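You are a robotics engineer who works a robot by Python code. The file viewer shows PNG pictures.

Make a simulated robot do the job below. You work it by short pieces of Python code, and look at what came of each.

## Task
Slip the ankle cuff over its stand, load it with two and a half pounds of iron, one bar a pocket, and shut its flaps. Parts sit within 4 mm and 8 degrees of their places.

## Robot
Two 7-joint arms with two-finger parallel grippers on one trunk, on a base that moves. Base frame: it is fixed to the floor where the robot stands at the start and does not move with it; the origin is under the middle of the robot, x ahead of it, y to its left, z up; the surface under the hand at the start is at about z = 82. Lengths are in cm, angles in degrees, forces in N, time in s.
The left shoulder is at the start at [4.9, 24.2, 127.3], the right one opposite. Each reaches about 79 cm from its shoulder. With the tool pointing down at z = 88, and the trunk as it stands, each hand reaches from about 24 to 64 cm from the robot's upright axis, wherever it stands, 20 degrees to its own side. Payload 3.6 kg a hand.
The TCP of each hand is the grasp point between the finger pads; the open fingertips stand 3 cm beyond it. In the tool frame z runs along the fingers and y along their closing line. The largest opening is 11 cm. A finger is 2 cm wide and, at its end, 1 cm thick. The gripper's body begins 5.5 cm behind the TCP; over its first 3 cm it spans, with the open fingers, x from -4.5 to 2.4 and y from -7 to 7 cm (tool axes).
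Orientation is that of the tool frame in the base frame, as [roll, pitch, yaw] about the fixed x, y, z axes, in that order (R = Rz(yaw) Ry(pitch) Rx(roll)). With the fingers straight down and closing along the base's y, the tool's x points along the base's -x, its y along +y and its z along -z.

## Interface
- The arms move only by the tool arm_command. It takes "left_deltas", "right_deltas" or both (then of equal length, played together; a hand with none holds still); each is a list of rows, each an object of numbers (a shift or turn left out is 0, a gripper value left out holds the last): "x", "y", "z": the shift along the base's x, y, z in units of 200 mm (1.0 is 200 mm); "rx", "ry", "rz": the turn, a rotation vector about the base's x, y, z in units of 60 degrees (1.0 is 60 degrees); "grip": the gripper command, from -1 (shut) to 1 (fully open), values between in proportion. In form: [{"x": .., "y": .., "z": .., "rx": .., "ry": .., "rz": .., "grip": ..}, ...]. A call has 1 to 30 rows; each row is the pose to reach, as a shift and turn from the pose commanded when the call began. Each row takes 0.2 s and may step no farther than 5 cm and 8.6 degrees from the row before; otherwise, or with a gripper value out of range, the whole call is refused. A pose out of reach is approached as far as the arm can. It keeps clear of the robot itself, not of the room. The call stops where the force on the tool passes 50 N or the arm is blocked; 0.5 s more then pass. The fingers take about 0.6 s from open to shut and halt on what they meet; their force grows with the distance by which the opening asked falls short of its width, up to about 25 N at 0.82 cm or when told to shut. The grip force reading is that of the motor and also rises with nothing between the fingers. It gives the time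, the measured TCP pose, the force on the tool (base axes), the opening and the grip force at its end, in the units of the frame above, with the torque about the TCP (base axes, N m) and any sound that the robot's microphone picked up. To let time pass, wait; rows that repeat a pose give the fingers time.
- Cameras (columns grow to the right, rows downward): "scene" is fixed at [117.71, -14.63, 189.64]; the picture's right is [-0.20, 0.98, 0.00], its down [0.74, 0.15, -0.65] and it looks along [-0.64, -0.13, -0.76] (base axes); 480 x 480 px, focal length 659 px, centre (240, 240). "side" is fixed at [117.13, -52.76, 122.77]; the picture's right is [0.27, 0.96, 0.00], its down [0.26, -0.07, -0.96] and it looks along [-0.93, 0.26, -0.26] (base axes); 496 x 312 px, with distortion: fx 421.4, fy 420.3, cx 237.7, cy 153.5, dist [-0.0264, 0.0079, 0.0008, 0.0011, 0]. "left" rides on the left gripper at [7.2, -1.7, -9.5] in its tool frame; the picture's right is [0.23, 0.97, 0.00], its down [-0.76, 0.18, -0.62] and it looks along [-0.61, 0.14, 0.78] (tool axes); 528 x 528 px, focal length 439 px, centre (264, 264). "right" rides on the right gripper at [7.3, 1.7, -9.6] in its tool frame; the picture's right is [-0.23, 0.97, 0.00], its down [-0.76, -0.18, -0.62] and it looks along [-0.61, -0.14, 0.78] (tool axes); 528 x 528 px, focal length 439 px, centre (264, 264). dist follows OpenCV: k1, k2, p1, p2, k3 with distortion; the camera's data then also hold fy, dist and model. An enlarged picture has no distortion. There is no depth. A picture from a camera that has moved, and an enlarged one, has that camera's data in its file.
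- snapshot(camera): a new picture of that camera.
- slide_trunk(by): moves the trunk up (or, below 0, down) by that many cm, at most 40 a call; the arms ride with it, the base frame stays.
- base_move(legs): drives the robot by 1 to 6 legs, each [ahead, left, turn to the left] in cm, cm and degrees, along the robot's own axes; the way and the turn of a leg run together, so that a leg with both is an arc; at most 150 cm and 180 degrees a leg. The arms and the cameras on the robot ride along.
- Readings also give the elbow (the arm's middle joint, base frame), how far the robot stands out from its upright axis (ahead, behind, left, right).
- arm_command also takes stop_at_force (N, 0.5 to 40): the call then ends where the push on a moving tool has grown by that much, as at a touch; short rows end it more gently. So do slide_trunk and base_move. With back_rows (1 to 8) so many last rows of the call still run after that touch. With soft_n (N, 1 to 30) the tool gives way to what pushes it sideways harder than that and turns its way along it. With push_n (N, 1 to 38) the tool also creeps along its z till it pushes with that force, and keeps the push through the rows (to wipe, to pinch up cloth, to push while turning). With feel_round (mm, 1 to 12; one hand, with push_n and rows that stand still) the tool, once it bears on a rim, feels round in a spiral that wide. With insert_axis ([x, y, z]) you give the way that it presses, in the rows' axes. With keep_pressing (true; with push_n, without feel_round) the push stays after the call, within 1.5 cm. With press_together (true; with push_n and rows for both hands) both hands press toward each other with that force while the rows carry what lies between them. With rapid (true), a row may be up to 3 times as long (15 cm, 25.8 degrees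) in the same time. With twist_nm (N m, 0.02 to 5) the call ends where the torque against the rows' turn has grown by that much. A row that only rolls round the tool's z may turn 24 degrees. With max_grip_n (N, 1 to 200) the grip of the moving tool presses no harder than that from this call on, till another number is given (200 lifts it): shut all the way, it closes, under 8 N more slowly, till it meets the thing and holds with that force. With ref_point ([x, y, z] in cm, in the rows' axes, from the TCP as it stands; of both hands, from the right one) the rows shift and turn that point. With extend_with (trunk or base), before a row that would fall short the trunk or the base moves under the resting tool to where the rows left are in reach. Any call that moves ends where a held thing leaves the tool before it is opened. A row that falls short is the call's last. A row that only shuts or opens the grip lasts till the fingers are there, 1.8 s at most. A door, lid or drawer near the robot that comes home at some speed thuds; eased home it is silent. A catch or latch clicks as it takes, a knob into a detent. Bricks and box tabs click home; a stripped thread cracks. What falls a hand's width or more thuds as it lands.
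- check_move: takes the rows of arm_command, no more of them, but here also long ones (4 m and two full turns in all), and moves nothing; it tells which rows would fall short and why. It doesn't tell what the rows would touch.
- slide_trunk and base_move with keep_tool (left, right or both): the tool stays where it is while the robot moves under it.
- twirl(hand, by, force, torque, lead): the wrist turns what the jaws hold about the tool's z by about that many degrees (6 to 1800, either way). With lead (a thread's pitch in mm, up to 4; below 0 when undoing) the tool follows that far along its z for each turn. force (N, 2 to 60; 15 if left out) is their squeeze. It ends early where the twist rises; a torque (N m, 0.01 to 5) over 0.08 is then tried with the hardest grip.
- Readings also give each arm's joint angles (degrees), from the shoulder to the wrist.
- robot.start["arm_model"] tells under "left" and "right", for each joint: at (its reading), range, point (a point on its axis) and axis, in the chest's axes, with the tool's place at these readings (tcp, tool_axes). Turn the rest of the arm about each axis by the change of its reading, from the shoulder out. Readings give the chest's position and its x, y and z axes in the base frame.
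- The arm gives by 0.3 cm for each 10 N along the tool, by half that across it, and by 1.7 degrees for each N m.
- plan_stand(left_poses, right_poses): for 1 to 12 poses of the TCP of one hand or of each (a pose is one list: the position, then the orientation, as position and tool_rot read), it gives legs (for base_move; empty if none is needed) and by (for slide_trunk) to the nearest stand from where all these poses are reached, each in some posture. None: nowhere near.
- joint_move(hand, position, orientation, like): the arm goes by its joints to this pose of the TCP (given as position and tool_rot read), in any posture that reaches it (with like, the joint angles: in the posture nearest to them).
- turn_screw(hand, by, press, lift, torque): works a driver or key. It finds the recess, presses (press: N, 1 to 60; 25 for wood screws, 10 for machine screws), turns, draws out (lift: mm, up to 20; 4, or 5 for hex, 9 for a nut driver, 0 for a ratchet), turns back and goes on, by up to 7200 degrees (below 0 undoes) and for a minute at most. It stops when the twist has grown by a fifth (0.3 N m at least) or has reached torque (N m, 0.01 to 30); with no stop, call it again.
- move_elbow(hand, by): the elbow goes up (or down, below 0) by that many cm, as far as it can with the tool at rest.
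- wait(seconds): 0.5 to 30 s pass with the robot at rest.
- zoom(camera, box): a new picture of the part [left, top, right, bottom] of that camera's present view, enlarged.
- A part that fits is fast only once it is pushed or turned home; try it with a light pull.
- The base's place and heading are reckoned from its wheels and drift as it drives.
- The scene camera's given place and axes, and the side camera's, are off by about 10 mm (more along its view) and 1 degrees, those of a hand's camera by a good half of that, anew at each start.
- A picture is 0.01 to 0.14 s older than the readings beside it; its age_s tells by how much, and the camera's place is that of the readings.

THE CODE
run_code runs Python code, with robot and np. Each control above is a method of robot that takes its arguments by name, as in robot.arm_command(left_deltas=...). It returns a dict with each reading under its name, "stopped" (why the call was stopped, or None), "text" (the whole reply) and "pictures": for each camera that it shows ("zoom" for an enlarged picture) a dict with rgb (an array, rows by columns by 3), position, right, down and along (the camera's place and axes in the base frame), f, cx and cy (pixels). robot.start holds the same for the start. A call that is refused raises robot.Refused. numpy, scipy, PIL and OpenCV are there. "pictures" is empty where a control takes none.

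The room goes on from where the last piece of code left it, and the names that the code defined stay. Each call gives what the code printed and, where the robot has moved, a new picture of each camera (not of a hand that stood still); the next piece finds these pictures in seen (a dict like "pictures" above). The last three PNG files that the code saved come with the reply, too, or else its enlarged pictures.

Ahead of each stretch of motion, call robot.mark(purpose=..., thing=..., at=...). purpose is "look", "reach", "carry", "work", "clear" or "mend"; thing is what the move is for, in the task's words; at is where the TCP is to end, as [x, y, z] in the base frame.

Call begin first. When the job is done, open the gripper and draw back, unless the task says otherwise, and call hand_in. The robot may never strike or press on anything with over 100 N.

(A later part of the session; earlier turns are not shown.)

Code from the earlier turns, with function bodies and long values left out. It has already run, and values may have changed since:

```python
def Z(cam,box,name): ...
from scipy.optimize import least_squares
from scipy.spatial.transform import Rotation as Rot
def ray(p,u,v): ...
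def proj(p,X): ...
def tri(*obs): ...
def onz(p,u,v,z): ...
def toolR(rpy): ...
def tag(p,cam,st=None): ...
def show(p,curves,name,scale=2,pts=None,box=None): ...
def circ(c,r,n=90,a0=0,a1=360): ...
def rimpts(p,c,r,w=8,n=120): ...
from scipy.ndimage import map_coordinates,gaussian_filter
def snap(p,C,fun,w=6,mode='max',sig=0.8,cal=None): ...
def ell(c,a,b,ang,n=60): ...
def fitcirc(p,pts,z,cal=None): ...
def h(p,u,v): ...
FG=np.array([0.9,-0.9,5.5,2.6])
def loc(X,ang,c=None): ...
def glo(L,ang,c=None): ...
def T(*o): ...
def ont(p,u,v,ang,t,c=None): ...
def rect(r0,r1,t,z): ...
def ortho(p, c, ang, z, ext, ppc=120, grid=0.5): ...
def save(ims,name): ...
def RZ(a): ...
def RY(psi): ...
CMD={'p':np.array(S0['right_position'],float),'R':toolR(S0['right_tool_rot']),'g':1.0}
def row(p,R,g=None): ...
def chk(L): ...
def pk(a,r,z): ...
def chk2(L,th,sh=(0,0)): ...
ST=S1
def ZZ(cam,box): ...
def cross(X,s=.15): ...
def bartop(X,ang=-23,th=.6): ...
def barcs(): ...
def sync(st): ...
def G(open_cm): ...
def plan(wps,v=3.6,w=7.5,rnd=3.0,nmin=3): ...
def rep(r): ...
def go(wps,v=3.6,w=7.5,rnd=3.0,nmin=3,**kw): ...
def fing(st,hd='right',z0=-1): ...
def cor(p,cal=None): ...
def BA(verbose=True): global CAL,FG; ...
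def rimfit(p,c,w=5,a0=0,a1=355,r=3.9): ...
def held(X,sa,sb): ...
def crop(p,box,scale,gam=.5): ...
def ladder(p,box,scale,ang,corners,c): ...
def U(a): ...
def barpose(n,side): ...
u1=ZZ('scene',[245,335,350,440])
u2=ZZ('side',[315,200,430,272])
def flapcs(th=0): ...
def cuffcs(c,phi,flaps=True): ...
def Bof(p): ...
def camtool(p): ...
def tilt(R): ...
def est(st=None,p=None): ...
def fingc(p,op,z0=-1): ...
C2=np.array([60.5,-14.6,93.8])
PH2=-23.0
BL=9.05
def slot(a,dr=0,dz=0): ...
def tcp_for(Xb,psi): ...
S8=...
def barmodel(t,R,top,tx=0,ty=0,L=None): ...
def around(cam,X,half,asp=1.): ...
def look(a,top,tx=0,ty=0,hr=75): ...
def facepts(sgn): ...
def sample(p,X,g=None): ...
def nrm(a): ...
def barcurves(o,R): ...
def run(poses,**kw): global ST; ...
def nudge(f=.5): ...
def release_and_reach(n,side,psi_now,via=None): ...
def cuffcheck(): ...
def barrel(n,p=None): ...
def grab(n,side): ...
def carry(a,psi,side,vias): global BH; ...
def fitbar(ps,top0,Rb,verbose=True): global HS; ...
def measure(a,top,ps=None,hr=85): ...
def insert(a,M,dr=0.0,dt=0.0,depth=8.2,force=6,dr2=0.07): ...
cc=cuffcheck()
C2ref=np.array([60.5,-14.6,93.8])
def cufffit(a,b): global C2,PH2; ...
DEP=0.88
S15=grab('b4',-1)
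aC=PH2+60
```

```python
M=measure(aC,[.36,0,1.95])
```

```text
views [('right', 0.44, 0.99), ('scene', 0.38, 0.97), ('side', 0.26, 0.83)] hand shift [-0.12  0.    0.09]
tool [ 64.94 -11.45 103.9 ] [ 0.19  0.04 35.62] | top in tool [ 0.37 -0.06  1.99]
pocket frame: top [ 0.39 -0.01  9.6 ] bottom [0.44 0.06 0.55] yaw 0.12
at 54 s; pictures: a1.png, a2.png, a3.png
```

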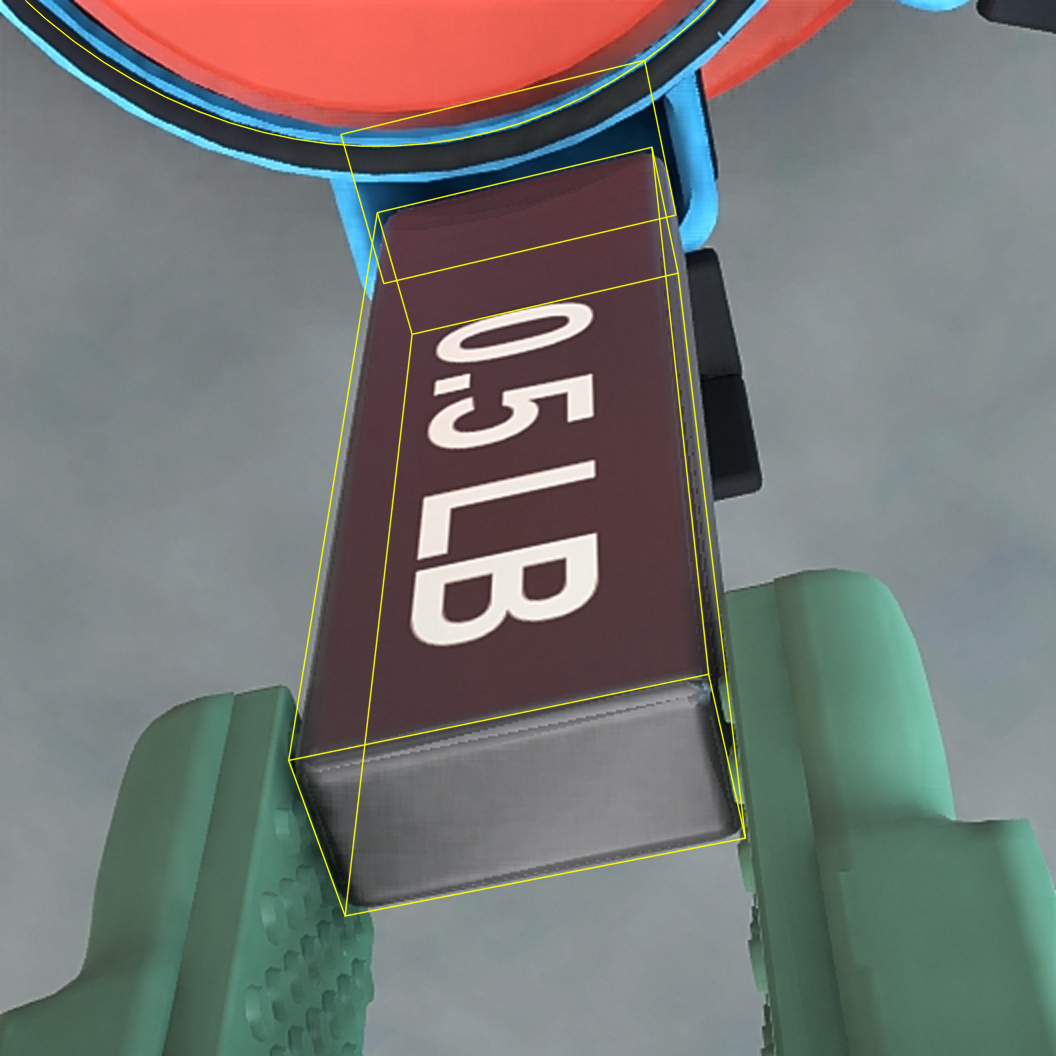

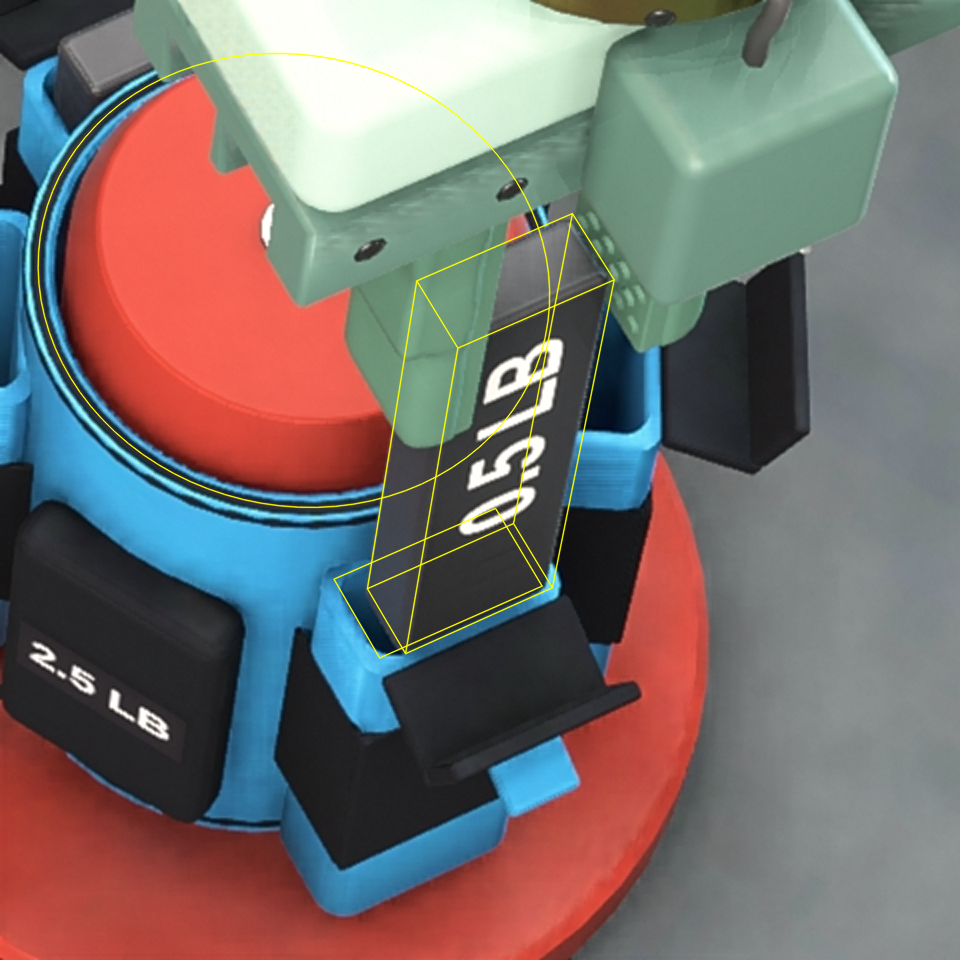

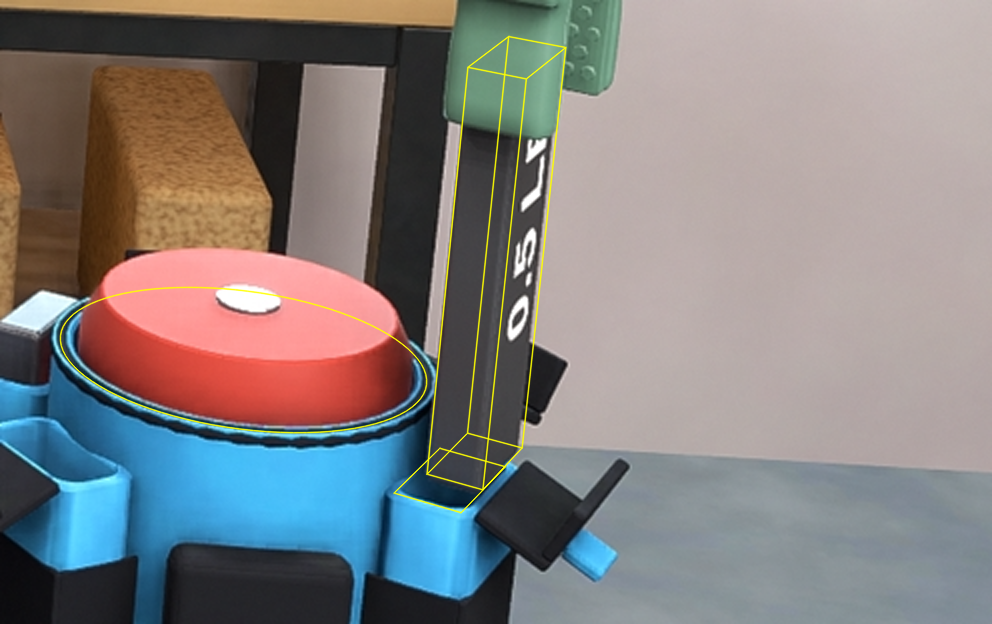

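```python
S17=insert(aC,M,dr=0.04,dr2=0.02,force=5)
```

```text
t 59.2 stopped stopped in row 22 (right hand): the force on the tool changed by as much as was asked; the commanded pose now lies on the row's line, as far along as the tool got | pos [64.61, -11.64, 95.44] rot [-179.6, -0.1, -144.4] | F [0.7, 0.5, -0.3] T [0.06, 0.0, -0.02] | open 2.54 24.9 | cmd [ 64.65 -11.67  95.44]
    ["right joints allow a turn about the tool's z of: [130.0, -200.0]", "stopped in row 22 (right hand): the force on the tool changed by as much as was asked; the commanded pose now lies on the row's line, as far along as the tool got"]
bar top over the mouth 1.15
at 59 s; pictures: scene, right, side
```

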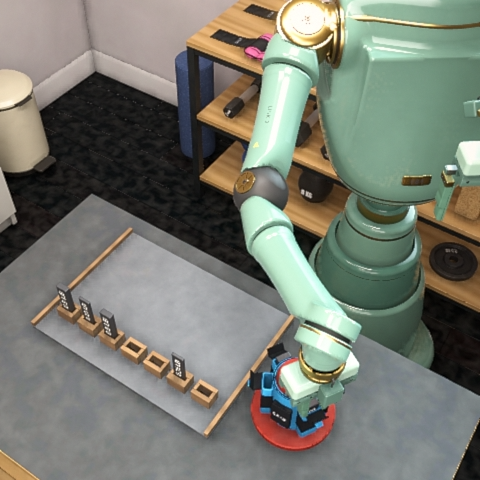

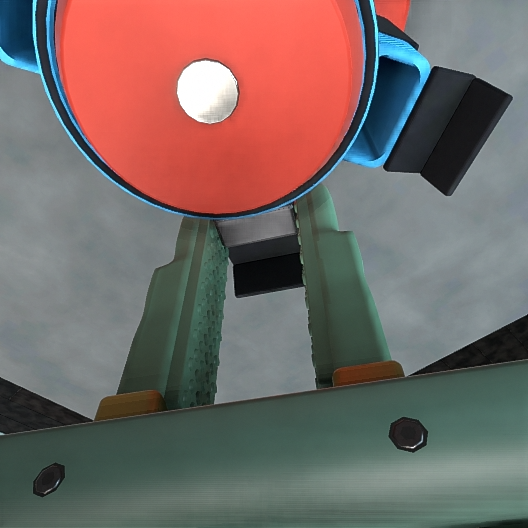

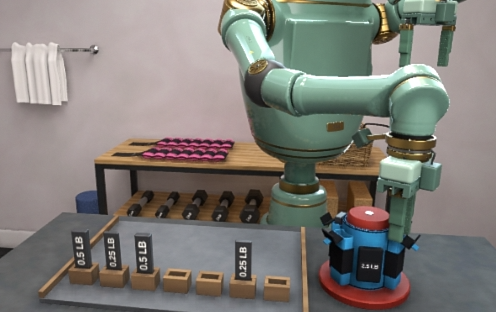

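```python
AM=robot.start['arm_model']['right']
def FK(q,st=None):
    st=st or ST
    pts=np.array(AM['point'],float);axs=np.array(AM['axis'],float)
    R=np.eye(3);t=np.zeros(3);J=[]
    for i in range(7):
        J.append(R@pts[i]+t)
        Ri=Rot.from_rotvec(axs[i]/np.linalg.norm(axs[i])*np.radians(q[i]-AM['at'][i])).as_matrix()
        t=t+R@(pts[i]-Ri@pts[i]);R=R@Ri
    Cc=np.array(st['chest axes']).T;cp=np.array(st['chest position'])
    return cp+Cc@(R@np.array(AM['tcp'])+t),Cc@R@np.array(AM['tool_axes']).T,cp+np.array(J)@Cc.T
p,R,J=FK(ST['right_joint angles']);print(p,tilt(R),J[3],ST['right_elbow'],ST['right_joint angles'])
lo,hi=np.array(AM['range']).T
def IK(p,R,q0):
    f=lambda q:np.r_[FK(q)[0]-p,np.degrees(Rot.from_matrix(FK(q)[1]@R.T).as_rotvec()),(q-q0)*.002]
    s=least_squares(f,np.clip(q0,lo+3.1,hi-3.1),bounds=(lo+3,hi-3));return s.x,np.abs(s.fun[:6]).max()
for a,psi in[(95.5,-84.5),(275.5,-84.5),(95.5,95.5),(275.5,95.5)]:
    L=[([64.6,-11.7,102],35.5),([52.5,-50.2,101],-23),([52.5,-50.2,94],-23),([52.5,-50.2,104],-23),(pk(a,5.6,108),psi),(pk(a,5.2,95.4),psi)]
    print(a,psi,robot.check_move(right_deltas=[row(p,RY(b)) for p,b in L])['text'])
    for z in(108,95.4):
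        q,e=IK(pk(a,5.4,z),RY(psi),np.array(S8['right_joint angles'])+[0,0,0,0,0,0,-23-psi]);print('  ',z,q.round(0),round(e,2),FK(q)[2][3])
```

```text
[ 64.63 -11.64  95.56] [-0.34 -0.21 35.53] [ 38.94 -24.98 114.17] [38.81, -25.15, 114.11] [65.1, 21.4, -47.2, 52.0, 88.0, -116.0, 35.2]
95.5 -84.5 every row is in reach
   108 [ 102.   34. -103.   75.  129. -100.  169.] 0.0 [ 40.63 -30.59 129.99]
   95.4 [  66.   29.  -63.   69.  100. -112.  169.] 0.0 [ 38.61 -28.79 114.83]
275.5 -84.5 every row is in reach
   108 [  82.   47.  -70.   77.  122. -122.  169.] 0.0 [ 37.9  -37.03 123.16]
   95.4 [  63.   42.  -59.   72.  101. -110.  157.] 0.0 [ 36.46 -35.35 115.36]
95.5 95.5 every row is in reach
   108 [  79.   32.  -63.   75.  120. -131.    4.] 0.0 [ 40.37 -29.7  121.03]
   95.4 [  66.   29.  -63.   69.  100. -112.  -11.] 0.0 [ 38.61 -28.79 114.84]
275.5 95.5 every row is in reach
   108 [  76.   45.  -59.   77.  120. -131.   -7.] 0.0 [ 37.86 -36.27 120.85]
   95.4 [  63.   42.  -59.   72.  101. -110.  -23.] 0.0 [ 36.47 -35.35 115.37]
at 59 s; pictures: scene, side
```

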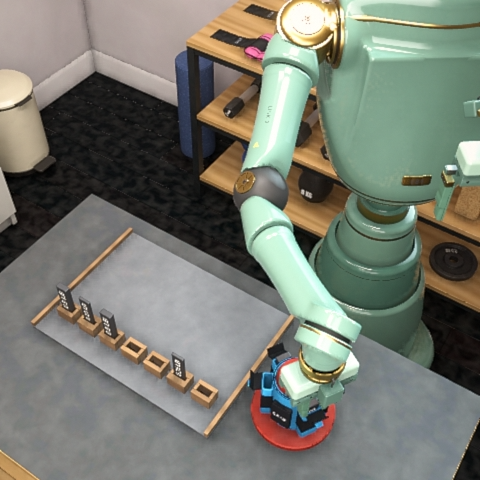

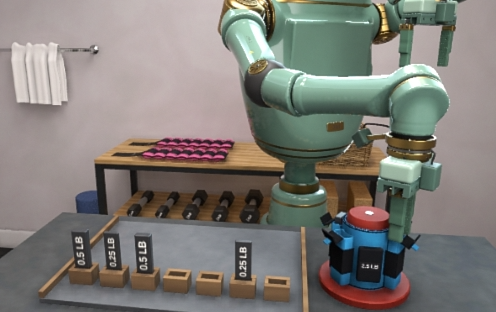

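```python
S18=release_and_reach('b3',-1,aC)
```

```text
t 59.5 stopped None | pos [64.68, -11.82, 95.48] rot [-179.7, 0.1, -144.4] | F [-0.8, 0.3, -0.1] T [0.01, -0.02, -0.02] | open 3.95 0.1 | cmd [ 64.65 -11.67  95.44]
    ["right joints allow a turn about the tool's z of: [130.0, -200.0]"]
t 63.3 stopped None | pos [52.91, -50.51, 96.07] rot [179.9, 0.1, 156.8] | F [0.2, -0.1, 0.0] T [-0.01, 0.01, 0.02] | open 4.06 0.1 | cmd [ 53.08 -50.53  96.19]
    ["right joints allow a turn about the tool's z of: [110.0, -230.0]"]
at 63 s; pictures: scene, right, side
```

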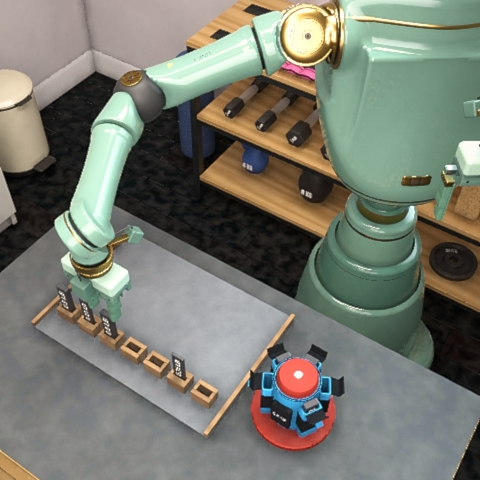

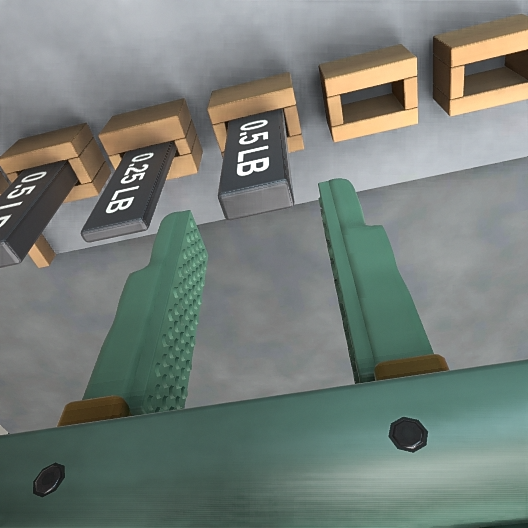

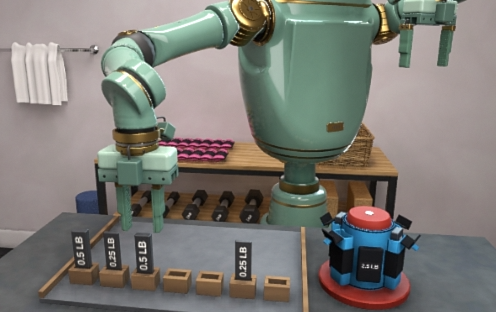

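```python
t,R=nudge(.5)
cc=(ZZ('scene',[245,335,350,440]),ZZ('side',[315,200,430,272])); cufffit(*cc); show(cc[0],cuffcs(C2,PH2),'a1')
S19=grab('b3',-1)
assert 2.3<S19['right_opening']<2.8
aB=PH2+120
S20=carry(aB,aB,-1,[([58.3,-21.5,109.3],RY(62),-1,5)])
```

```text
actual-cmd [-0.06  0.13 -0.16] [ 0.11 -0.17 -0.2 ]
cuff [ 60.47 -14.7   93.8 ] -24.49999999999978 [[-24.5   1. ]
 [-24.5   1. ]]
bar top in tool [ 0.2  -0.12  3.86] shift vs model [ 0.09 -0.04] 0.021861918187894958
t 64.6 stopped None | pos [53.13, -50.74, 94.19] rot [180.0, 0.1, 156.8] | F [-0.1, -0.9, 0.3] T [-0.02, -0.03, 0.01] | open 3.86 0.0 | cmd [ 53.2  -50.64  94.24]
    ["right joints allow a turn about the tool's z of: [120.0, -230.0]"]
t 65.2 stopped None | pos [53.09, -50.76, 94.22] rot [180.0, 0.1, 156.8] | F [0.6, -0.8, -0.1] T [0.02, -0.03, -0.04] | open 2.53 24.3 | cmd [ 53.2  -50.64  94.24]
    ["right joints allow a turn about the tool's z of: [120.0, -230.0]"]
t 70.6 stopped None | pos [60.02, -9.18, 104.22] rot [-180.0, 0.1, -84.6] | F [0.3, 0.7, -1.9] T [-0.02, 0.02, 0.0] | open 2.53 25.1 | cmd [ 59.94  -9.2  104.05]
    ["right joints allow a turn about the tool's z of: [180.0, -180.0]"]
at 71 s; pictures: scene, right, side, a1.png
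```

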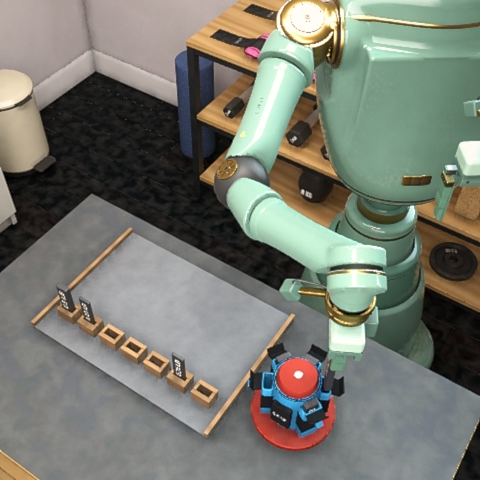

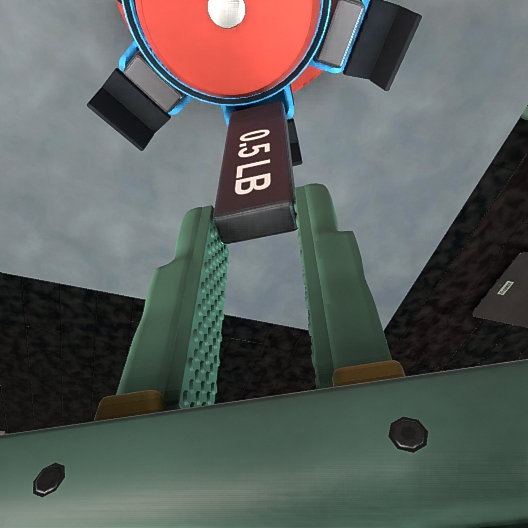

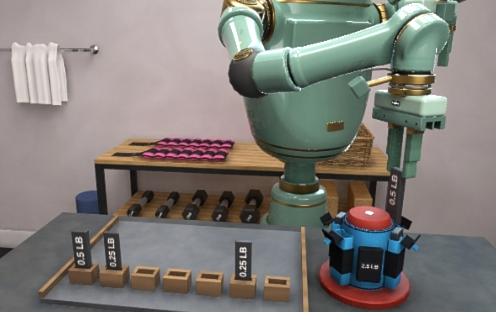

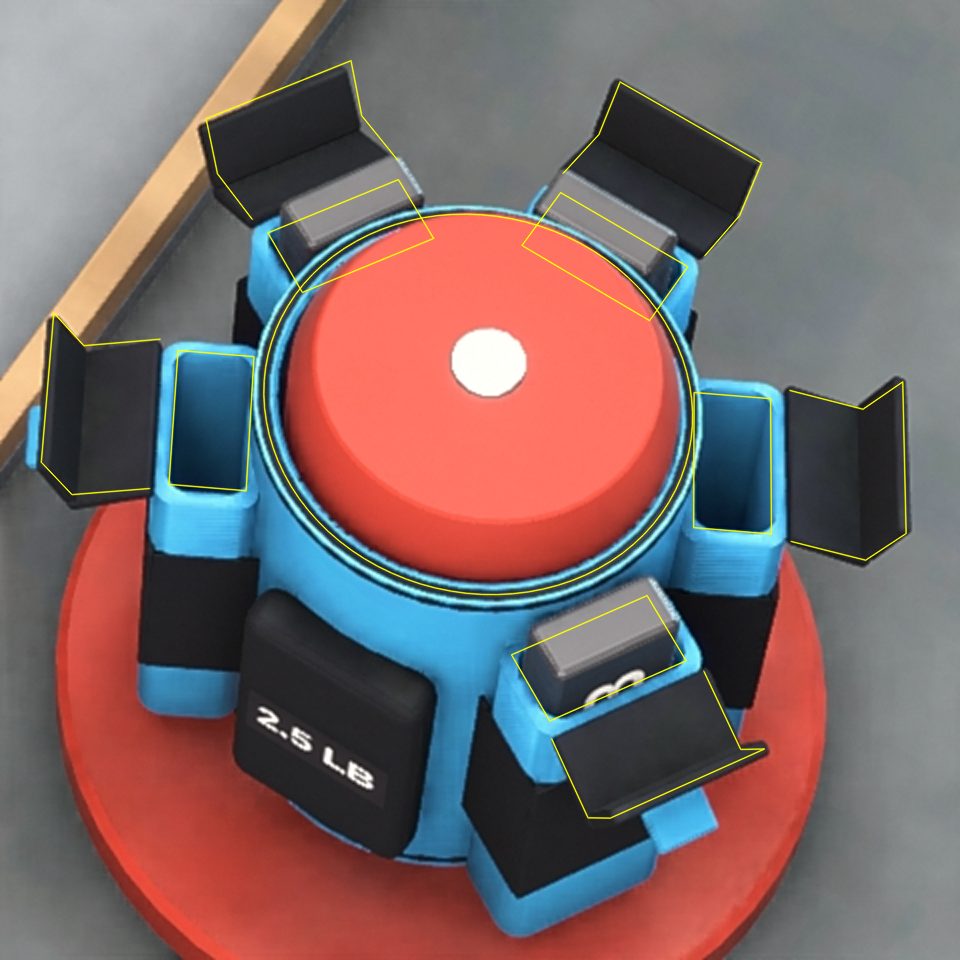

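```python
M=measure(aB,[.45,-.05,2.0])
```

```text
views [('right', 0.44, 0.98), ('side', 0.64, 0.99)] hand shift [-0.03 -0.03  0.04]
tool [ 59.94  -9.18 104.1 ] [ 0.1   0.03 95.51] | top in tool [ 0.49 -0.06  2.  ]
pocket frame: top [ 0.29 -0.06  9.79] bottom [ 0.32 -0.    0.74] yaw 0.09
at 71 s; pictures: a1.png, a2.png, a3.png
```

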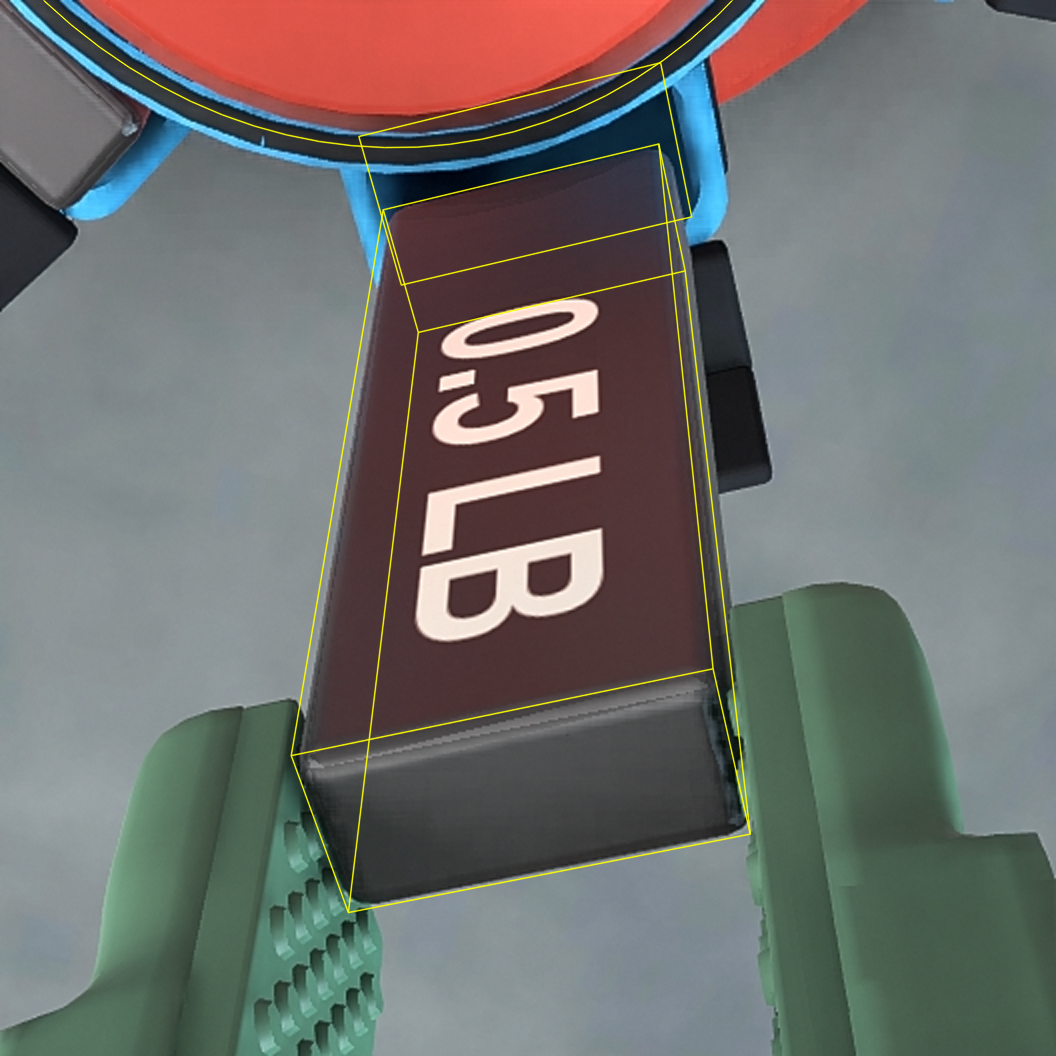

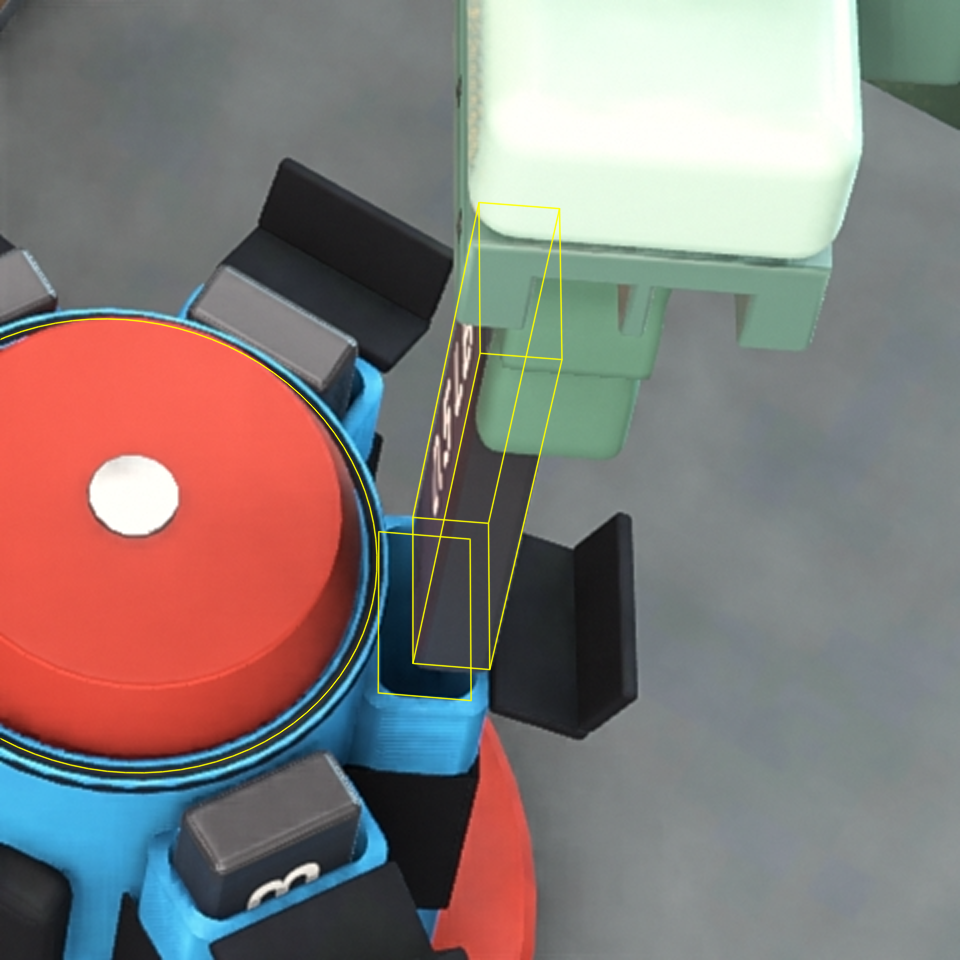

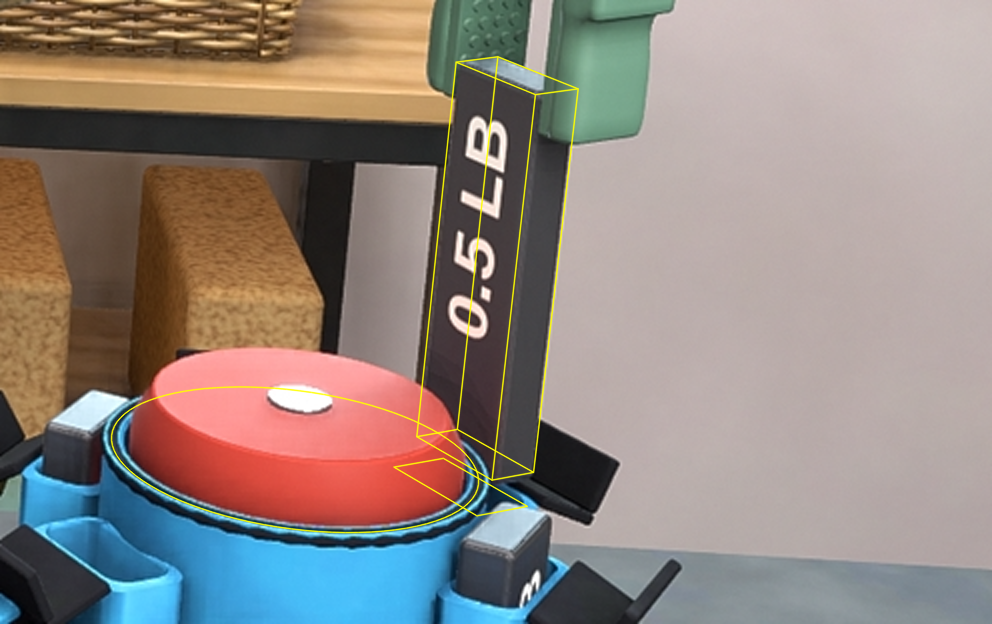

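```python
S21=insert(aB,M,dr=0.0,dt=0.02,dr2=0.0,force=5)
```

```text
t 75.7 stopped stopped in row 22 (right hand): the force on the tool changed by as much as was asked; the commanded pose now lies on the row's line, as far along as the tool got | pos [60.0, -9.49, 95.42] rot [-179.4, -0.2, -84.6] | F [0.8, 1.0, -1.0] T [0.04, -0.02, 0.01] | open 2.53 24.4 | cmd [59.87 -9.49 95.42]
    ["right joints allow a turn about the tool's z of: [180.0, -160.0]", "stopped in row 22 (right hand): the force on the tool changed by as much as was asked; the commanded pose now lies on the row's line, as far along as the tool got"]
bar top over the mouth 1.11
at 76 s; pictures: scene, right, side
```

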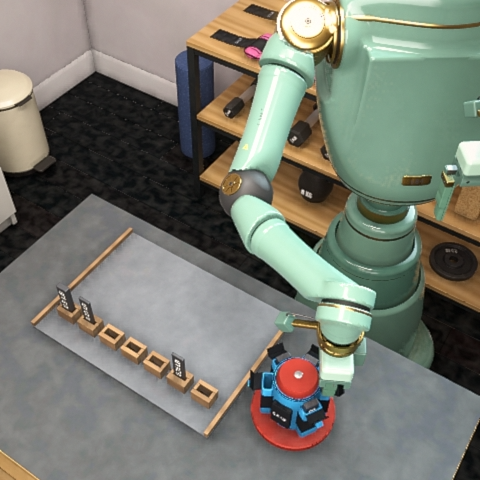

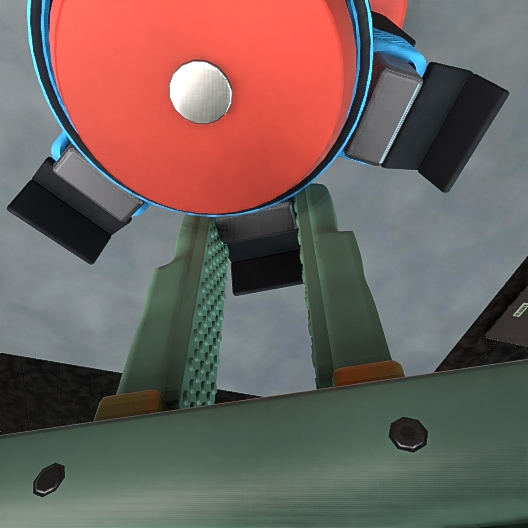

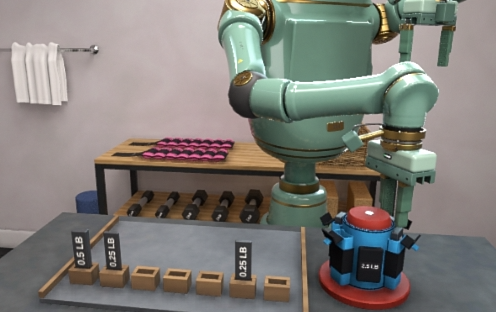

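```python
OFF=0.45
S22=release_and_reach('b1',+1,aB)
```

```text
t 76.3 stopped None | pos [59.88, -9.51, 95.49] rot [-179.8, -0.3, -84.8] | F [0.6, 0.0, 0.3] T [0.01, 0.01, 0.02] | open 3.96 0.0 | cmd [59.87 -9.49 95.42]
    ["right joints allow a turn about the tool's z of: [180.0, -160.0]"]
t 80.9 stopped None | pos [48.23, -60.04, 96.37] rot [179.9, 0.0, 157.1] | F [0.8, -0.9, 0.0] T [0.0, 0.0, -0.01] | open 4.16 0.0 | cmd [ 48.09 -60.11  96.16]
    ["right joints allow a turn about the tool's z of: [130.0, -210.0]"]
at 81 s; pictures: scene, right, side
```

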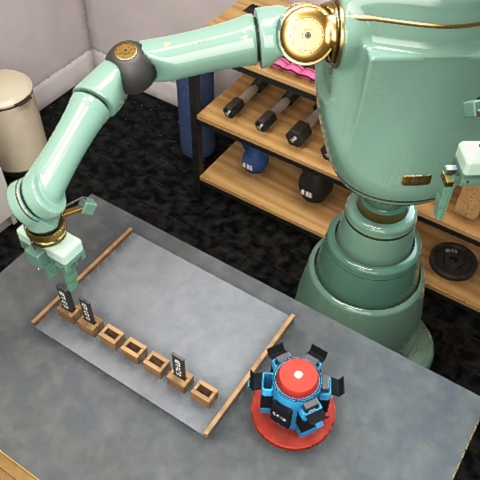

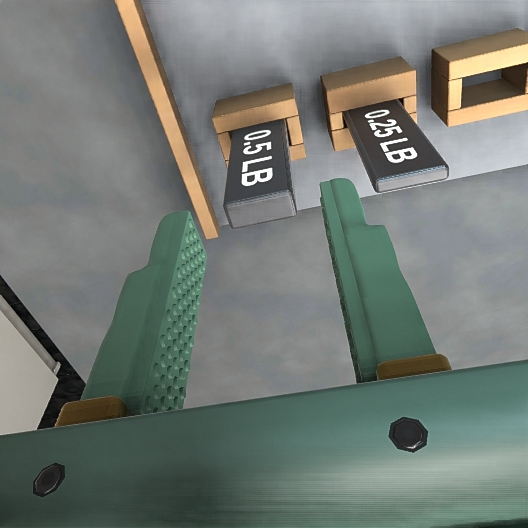

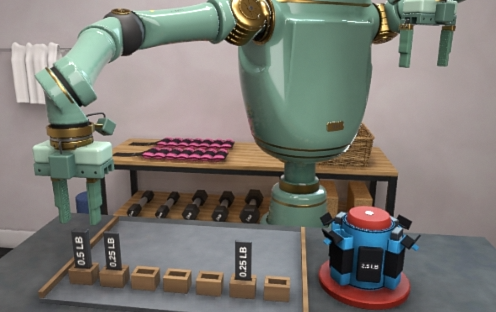

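```python
t,R=nudge(.5)
cc=(ZZ('scene',[245,335,350,440]),ZZ('side',[315,200,430,272])); cufffit(*cc); show(cc[0],cuffcs(C2,PH2),'a1')
S23=grab('b1',+1)
assert 2.3<S23['right_opening']<2.8
aD=PH2+300; psiD=aD-180
BH=np.array([-OFF,0,FG[3]-DEP+BL]); hov=tcp_for(slot(aD,.35,.7),psiD)
robot.mark(purpose='carry',thing='0.5 lb iron bar',at=list(map(float,tcp_for(slot(aD,0,-7.9),psiD))))
p=CMD['p'].copy()
S24=go([(p+[0,0,11.8],RY(-23),-1,4),(hov+U(aD)*.25+[0,0,3.6],RY(psiD),-1,2.5),(hov,RY(psiD),-1)],v=3.2)
```

```text
actual-cmd [ 0.05 -0.02  0.24] [ 0.11 -0.06  0.02]
cuff [ 60.47 -14.7   93.8 ] -24.49999999999978 [[-24.5    0.99]
 [-24.5    1.  ]]
bar top in tool [-0.41 -0.12  4.22] shift vs model [-0.03 -0.11] -0.012071749992266234
t 81.8 stopped None | pos [47.92, -60.36, 94.21] rot [179.9, -0.1, 157.1] | F [0.0, 0.3, -0.2] T [0.0, -0.03, -0.03] | open 3.88 0.0 | cmd [ 48.03 -60.2   94.05]
    ["right joints allow a turn about the tool's z of: [140.0, -200.0]"]
t 82.8 stopped None | pos [47.95, -60.28, 94.33] rot [179.9, 0.0, 157.1] | F [0.9, 0.4, 1.6] T [0.0, -0.04, 0.03] | open 2.54 24.8 | cmd [ 48.03 -60.2   94.05]
    ["right joints allow a turn about the tool's z of: [140.0, -200.0]"]
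t 88.3 stopped None | pos [61.01, -20.34, 104.09] rot [179.8, 0.0, -84.8] | F [0.2, -0.1, -2.7] T [0.01, -0.04, 0.03] | open 2.54 25.3 | cmd [ 61.   -20.26 104.05]
    ["right joints allow a turn about the tool's z of: [190.0, -170.0]"]
at 88 s; pictures: scene, right, side, a1.png
```

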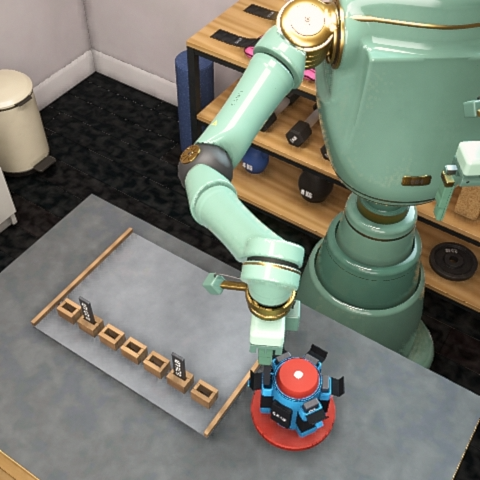

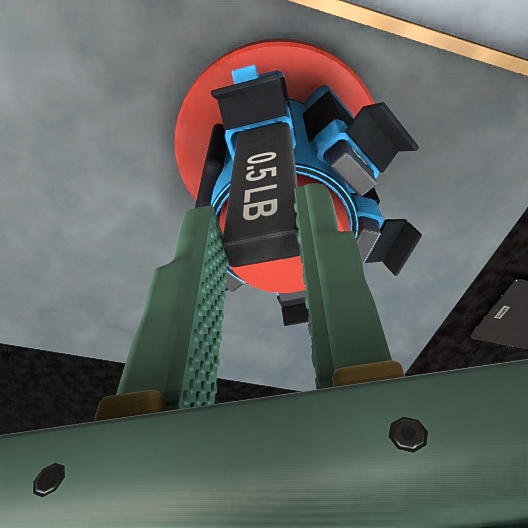

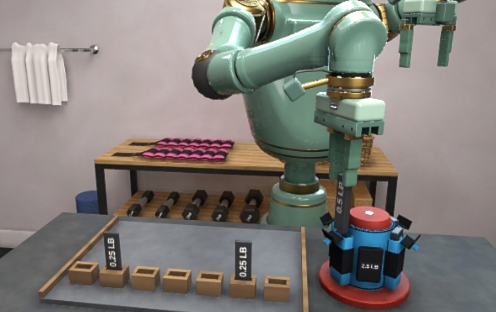

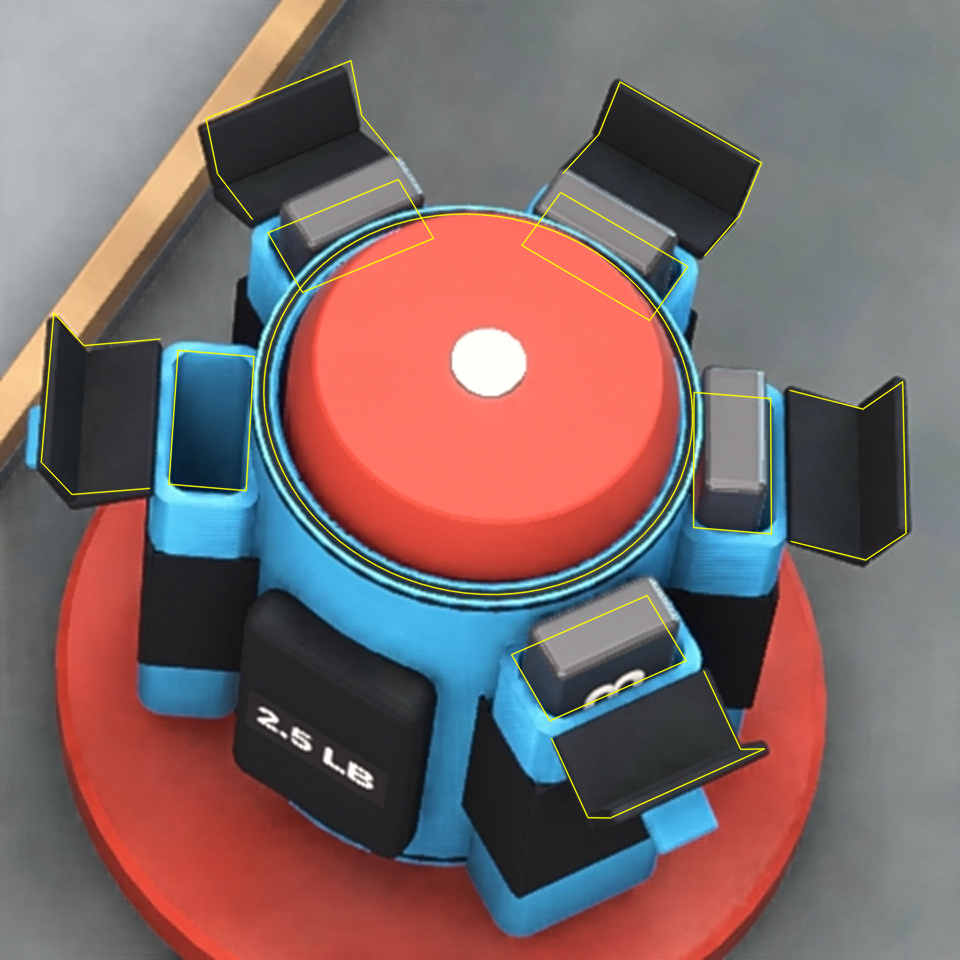

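```python
M=measure(aD,[-.45,0,2.05])
```

```text
views [('right', 0.48, 0.98), ('side', 0.55, 0.96)] hand shift [-0.    0.04  0.04]
tool [ 60.95 -20.35 104.06] [-0.14  0.13 95.26] | top in tool [-0.5  -0.06  1.97]
pocket frame: top [0.39 0.   9.79] bottom [ 0.37 -0.17  0.74] yaw -0.32
at 88 s; pictures: a1.png, a2.png, a3.png
```

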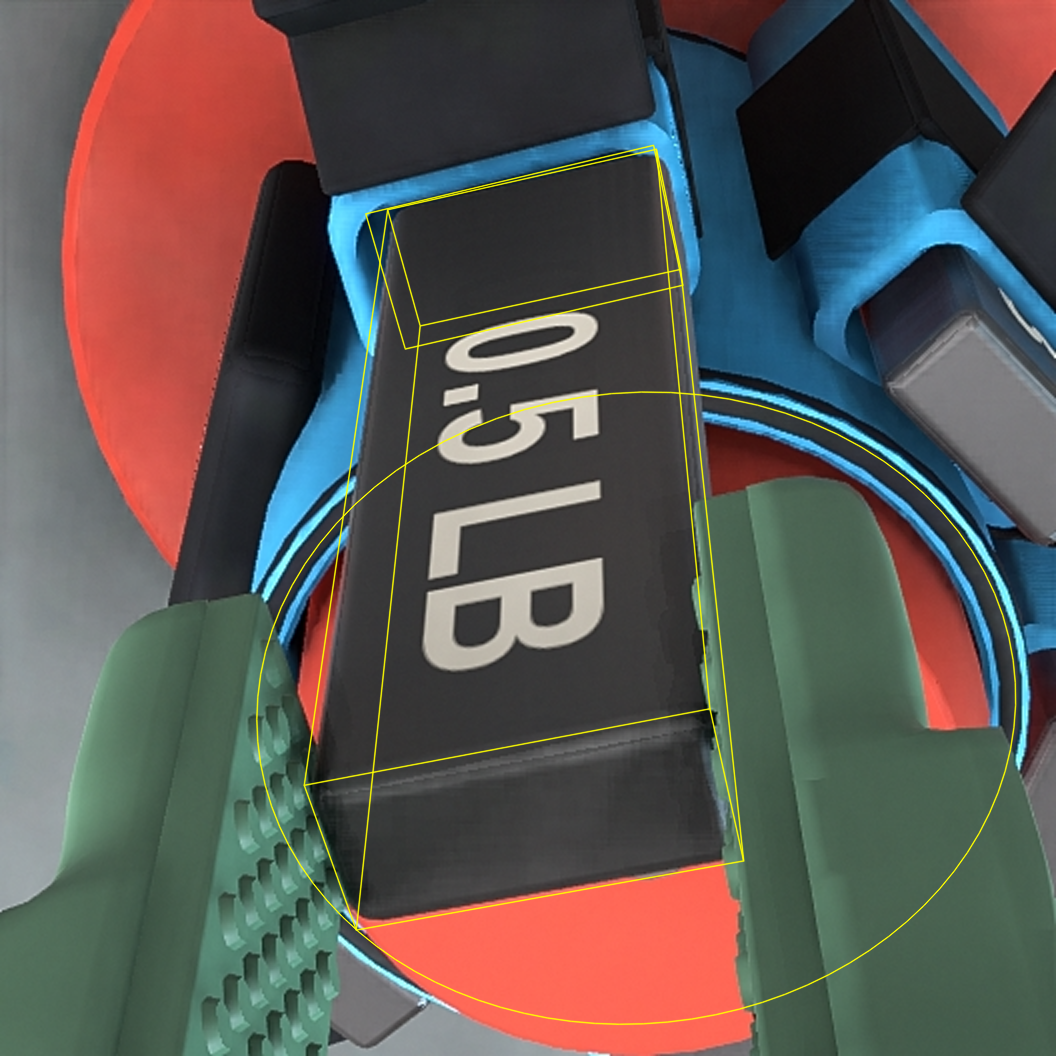

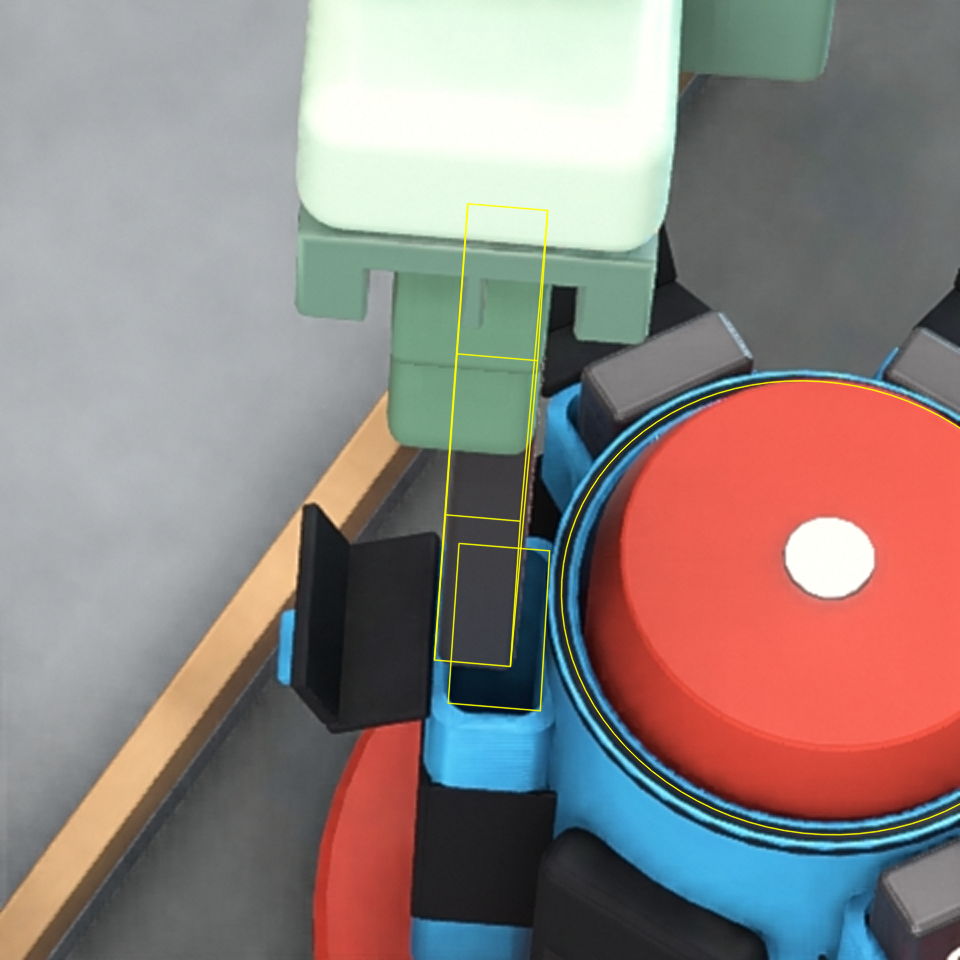

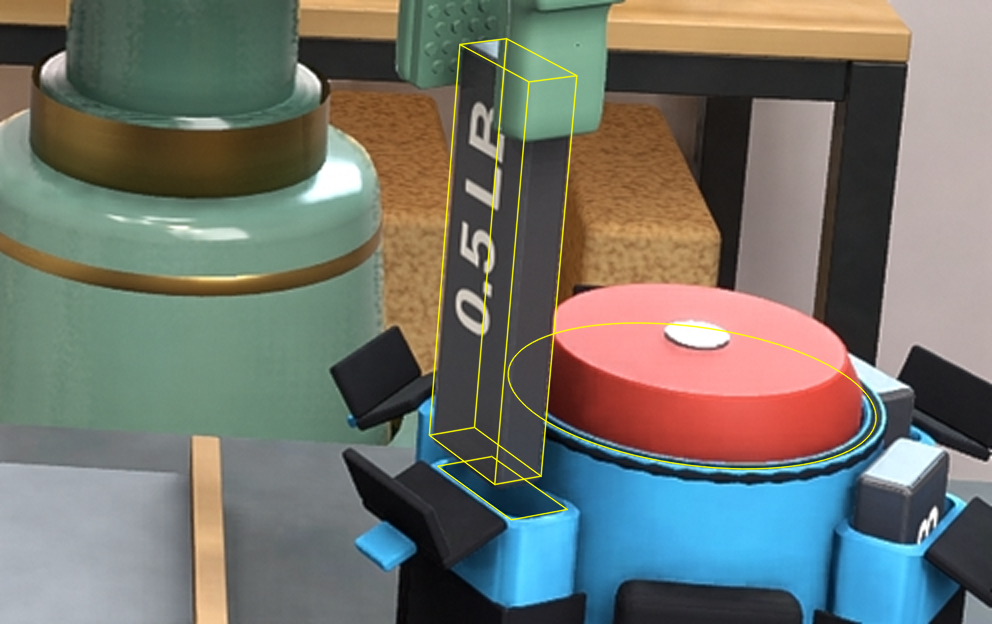

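```python
S25=insert(aD,M,dr=0.0,dt=0.07,dr2=0.0,force=5)
```

```text
t 93.3 stopped stopped in row 22 (right hand): the force on the tool changed by as much as was asked; the commanded pose now lies on the row's line, as far along as the tool got | pos [60.92, -20.05, 95.47] rot [-179.0, -0.2, -84.8] | F [-0.3, 0.7, -1.4] T [0.01, -0.02, 0.02] | open 2.54 24.9 | cmd [ 60.99 -19.86  95.47]
    ["right joints allow a turn about the tool's z of: [190.0, -150.0]", "stopped in row 22 (right hand): the force on the tool changed by as much as was asked; the commanded pose now lies on the row's line, as far along as the tool got"]
bar top over the mouth 1.2
at 93 s; pictures: scene, right, side
```

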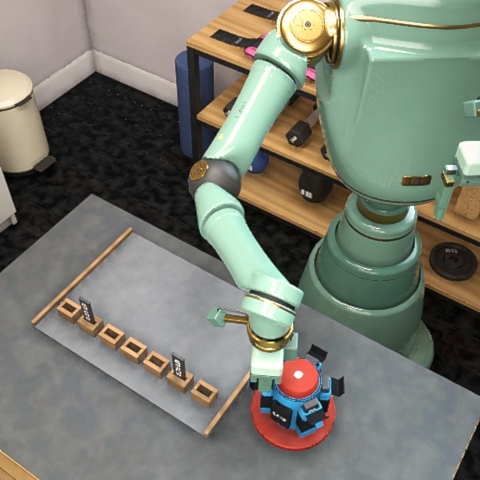

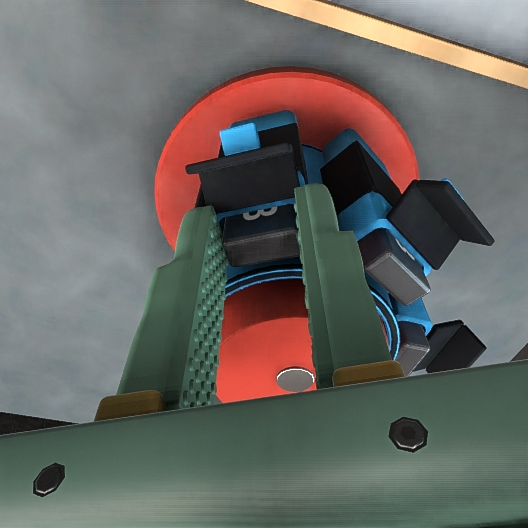

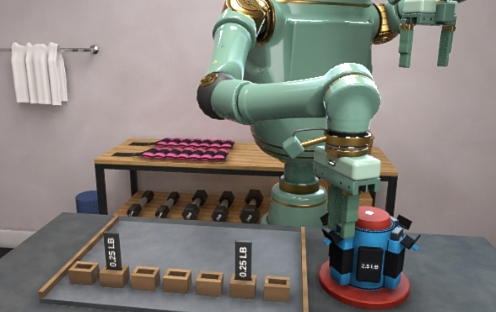

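```python
nudge(.4)
HG=np.array([5.82,-1.5])
def flappose(a,th):
    an=np.radians(5+th); Q=HG+1.81*np.array([np.cos(an),np.sin(an)])
    return glo([Q[0]+.25,0,Q[1]-.6+FG[3]],a,C2)
here=CMD['p'].copy()
robot.mark(purpose='clear',thing='0.5 lb iron bar',at=list(map(float,here)))
run([(here,CMD['R'],G(4.4))])
f0=flappose(aD,0)
robot.mark(purpose='reach',thing='flap',at=list(map(float,f0)))
S26=go([(f0+[0,0,.5]-U(aD)*.6,RY(psiD),G(4.4),.6),(f0,RY(psiD),G(4.2))],v=1.2)
```

```text
actual-cmd [ 0.01 -0.03 -0.02] [ 0.07  0.18 -0.21]
t 94.0 stopped None | pos [60.92, -20.09, 95.45] rot [-179.1, -0.2, -84.8] | F [0.2, -0.5, 0.4] T [0.0, 0.01, -0.02] | open 4.35 0.1 | cmd [ 61.   -19.87  95.46]
    ["right joints allow a turn about the tool's z of: [190.0, -150.0]"]
t 95.2 stopped None | pos [61.25, -22.59, 94.84] rot [179.9, 0.0, -84.8] | F [0.0, 0.3, 0.1] T [-0.01, -0.01, -0.02] | open 4.17 0.0 | cmd [ 61.22 -22.54  94.74]
    ["right joints allow a turn about the tool's z of: [190.0, -140.0]"]
at 95 s; pictures: scene, right, side
```

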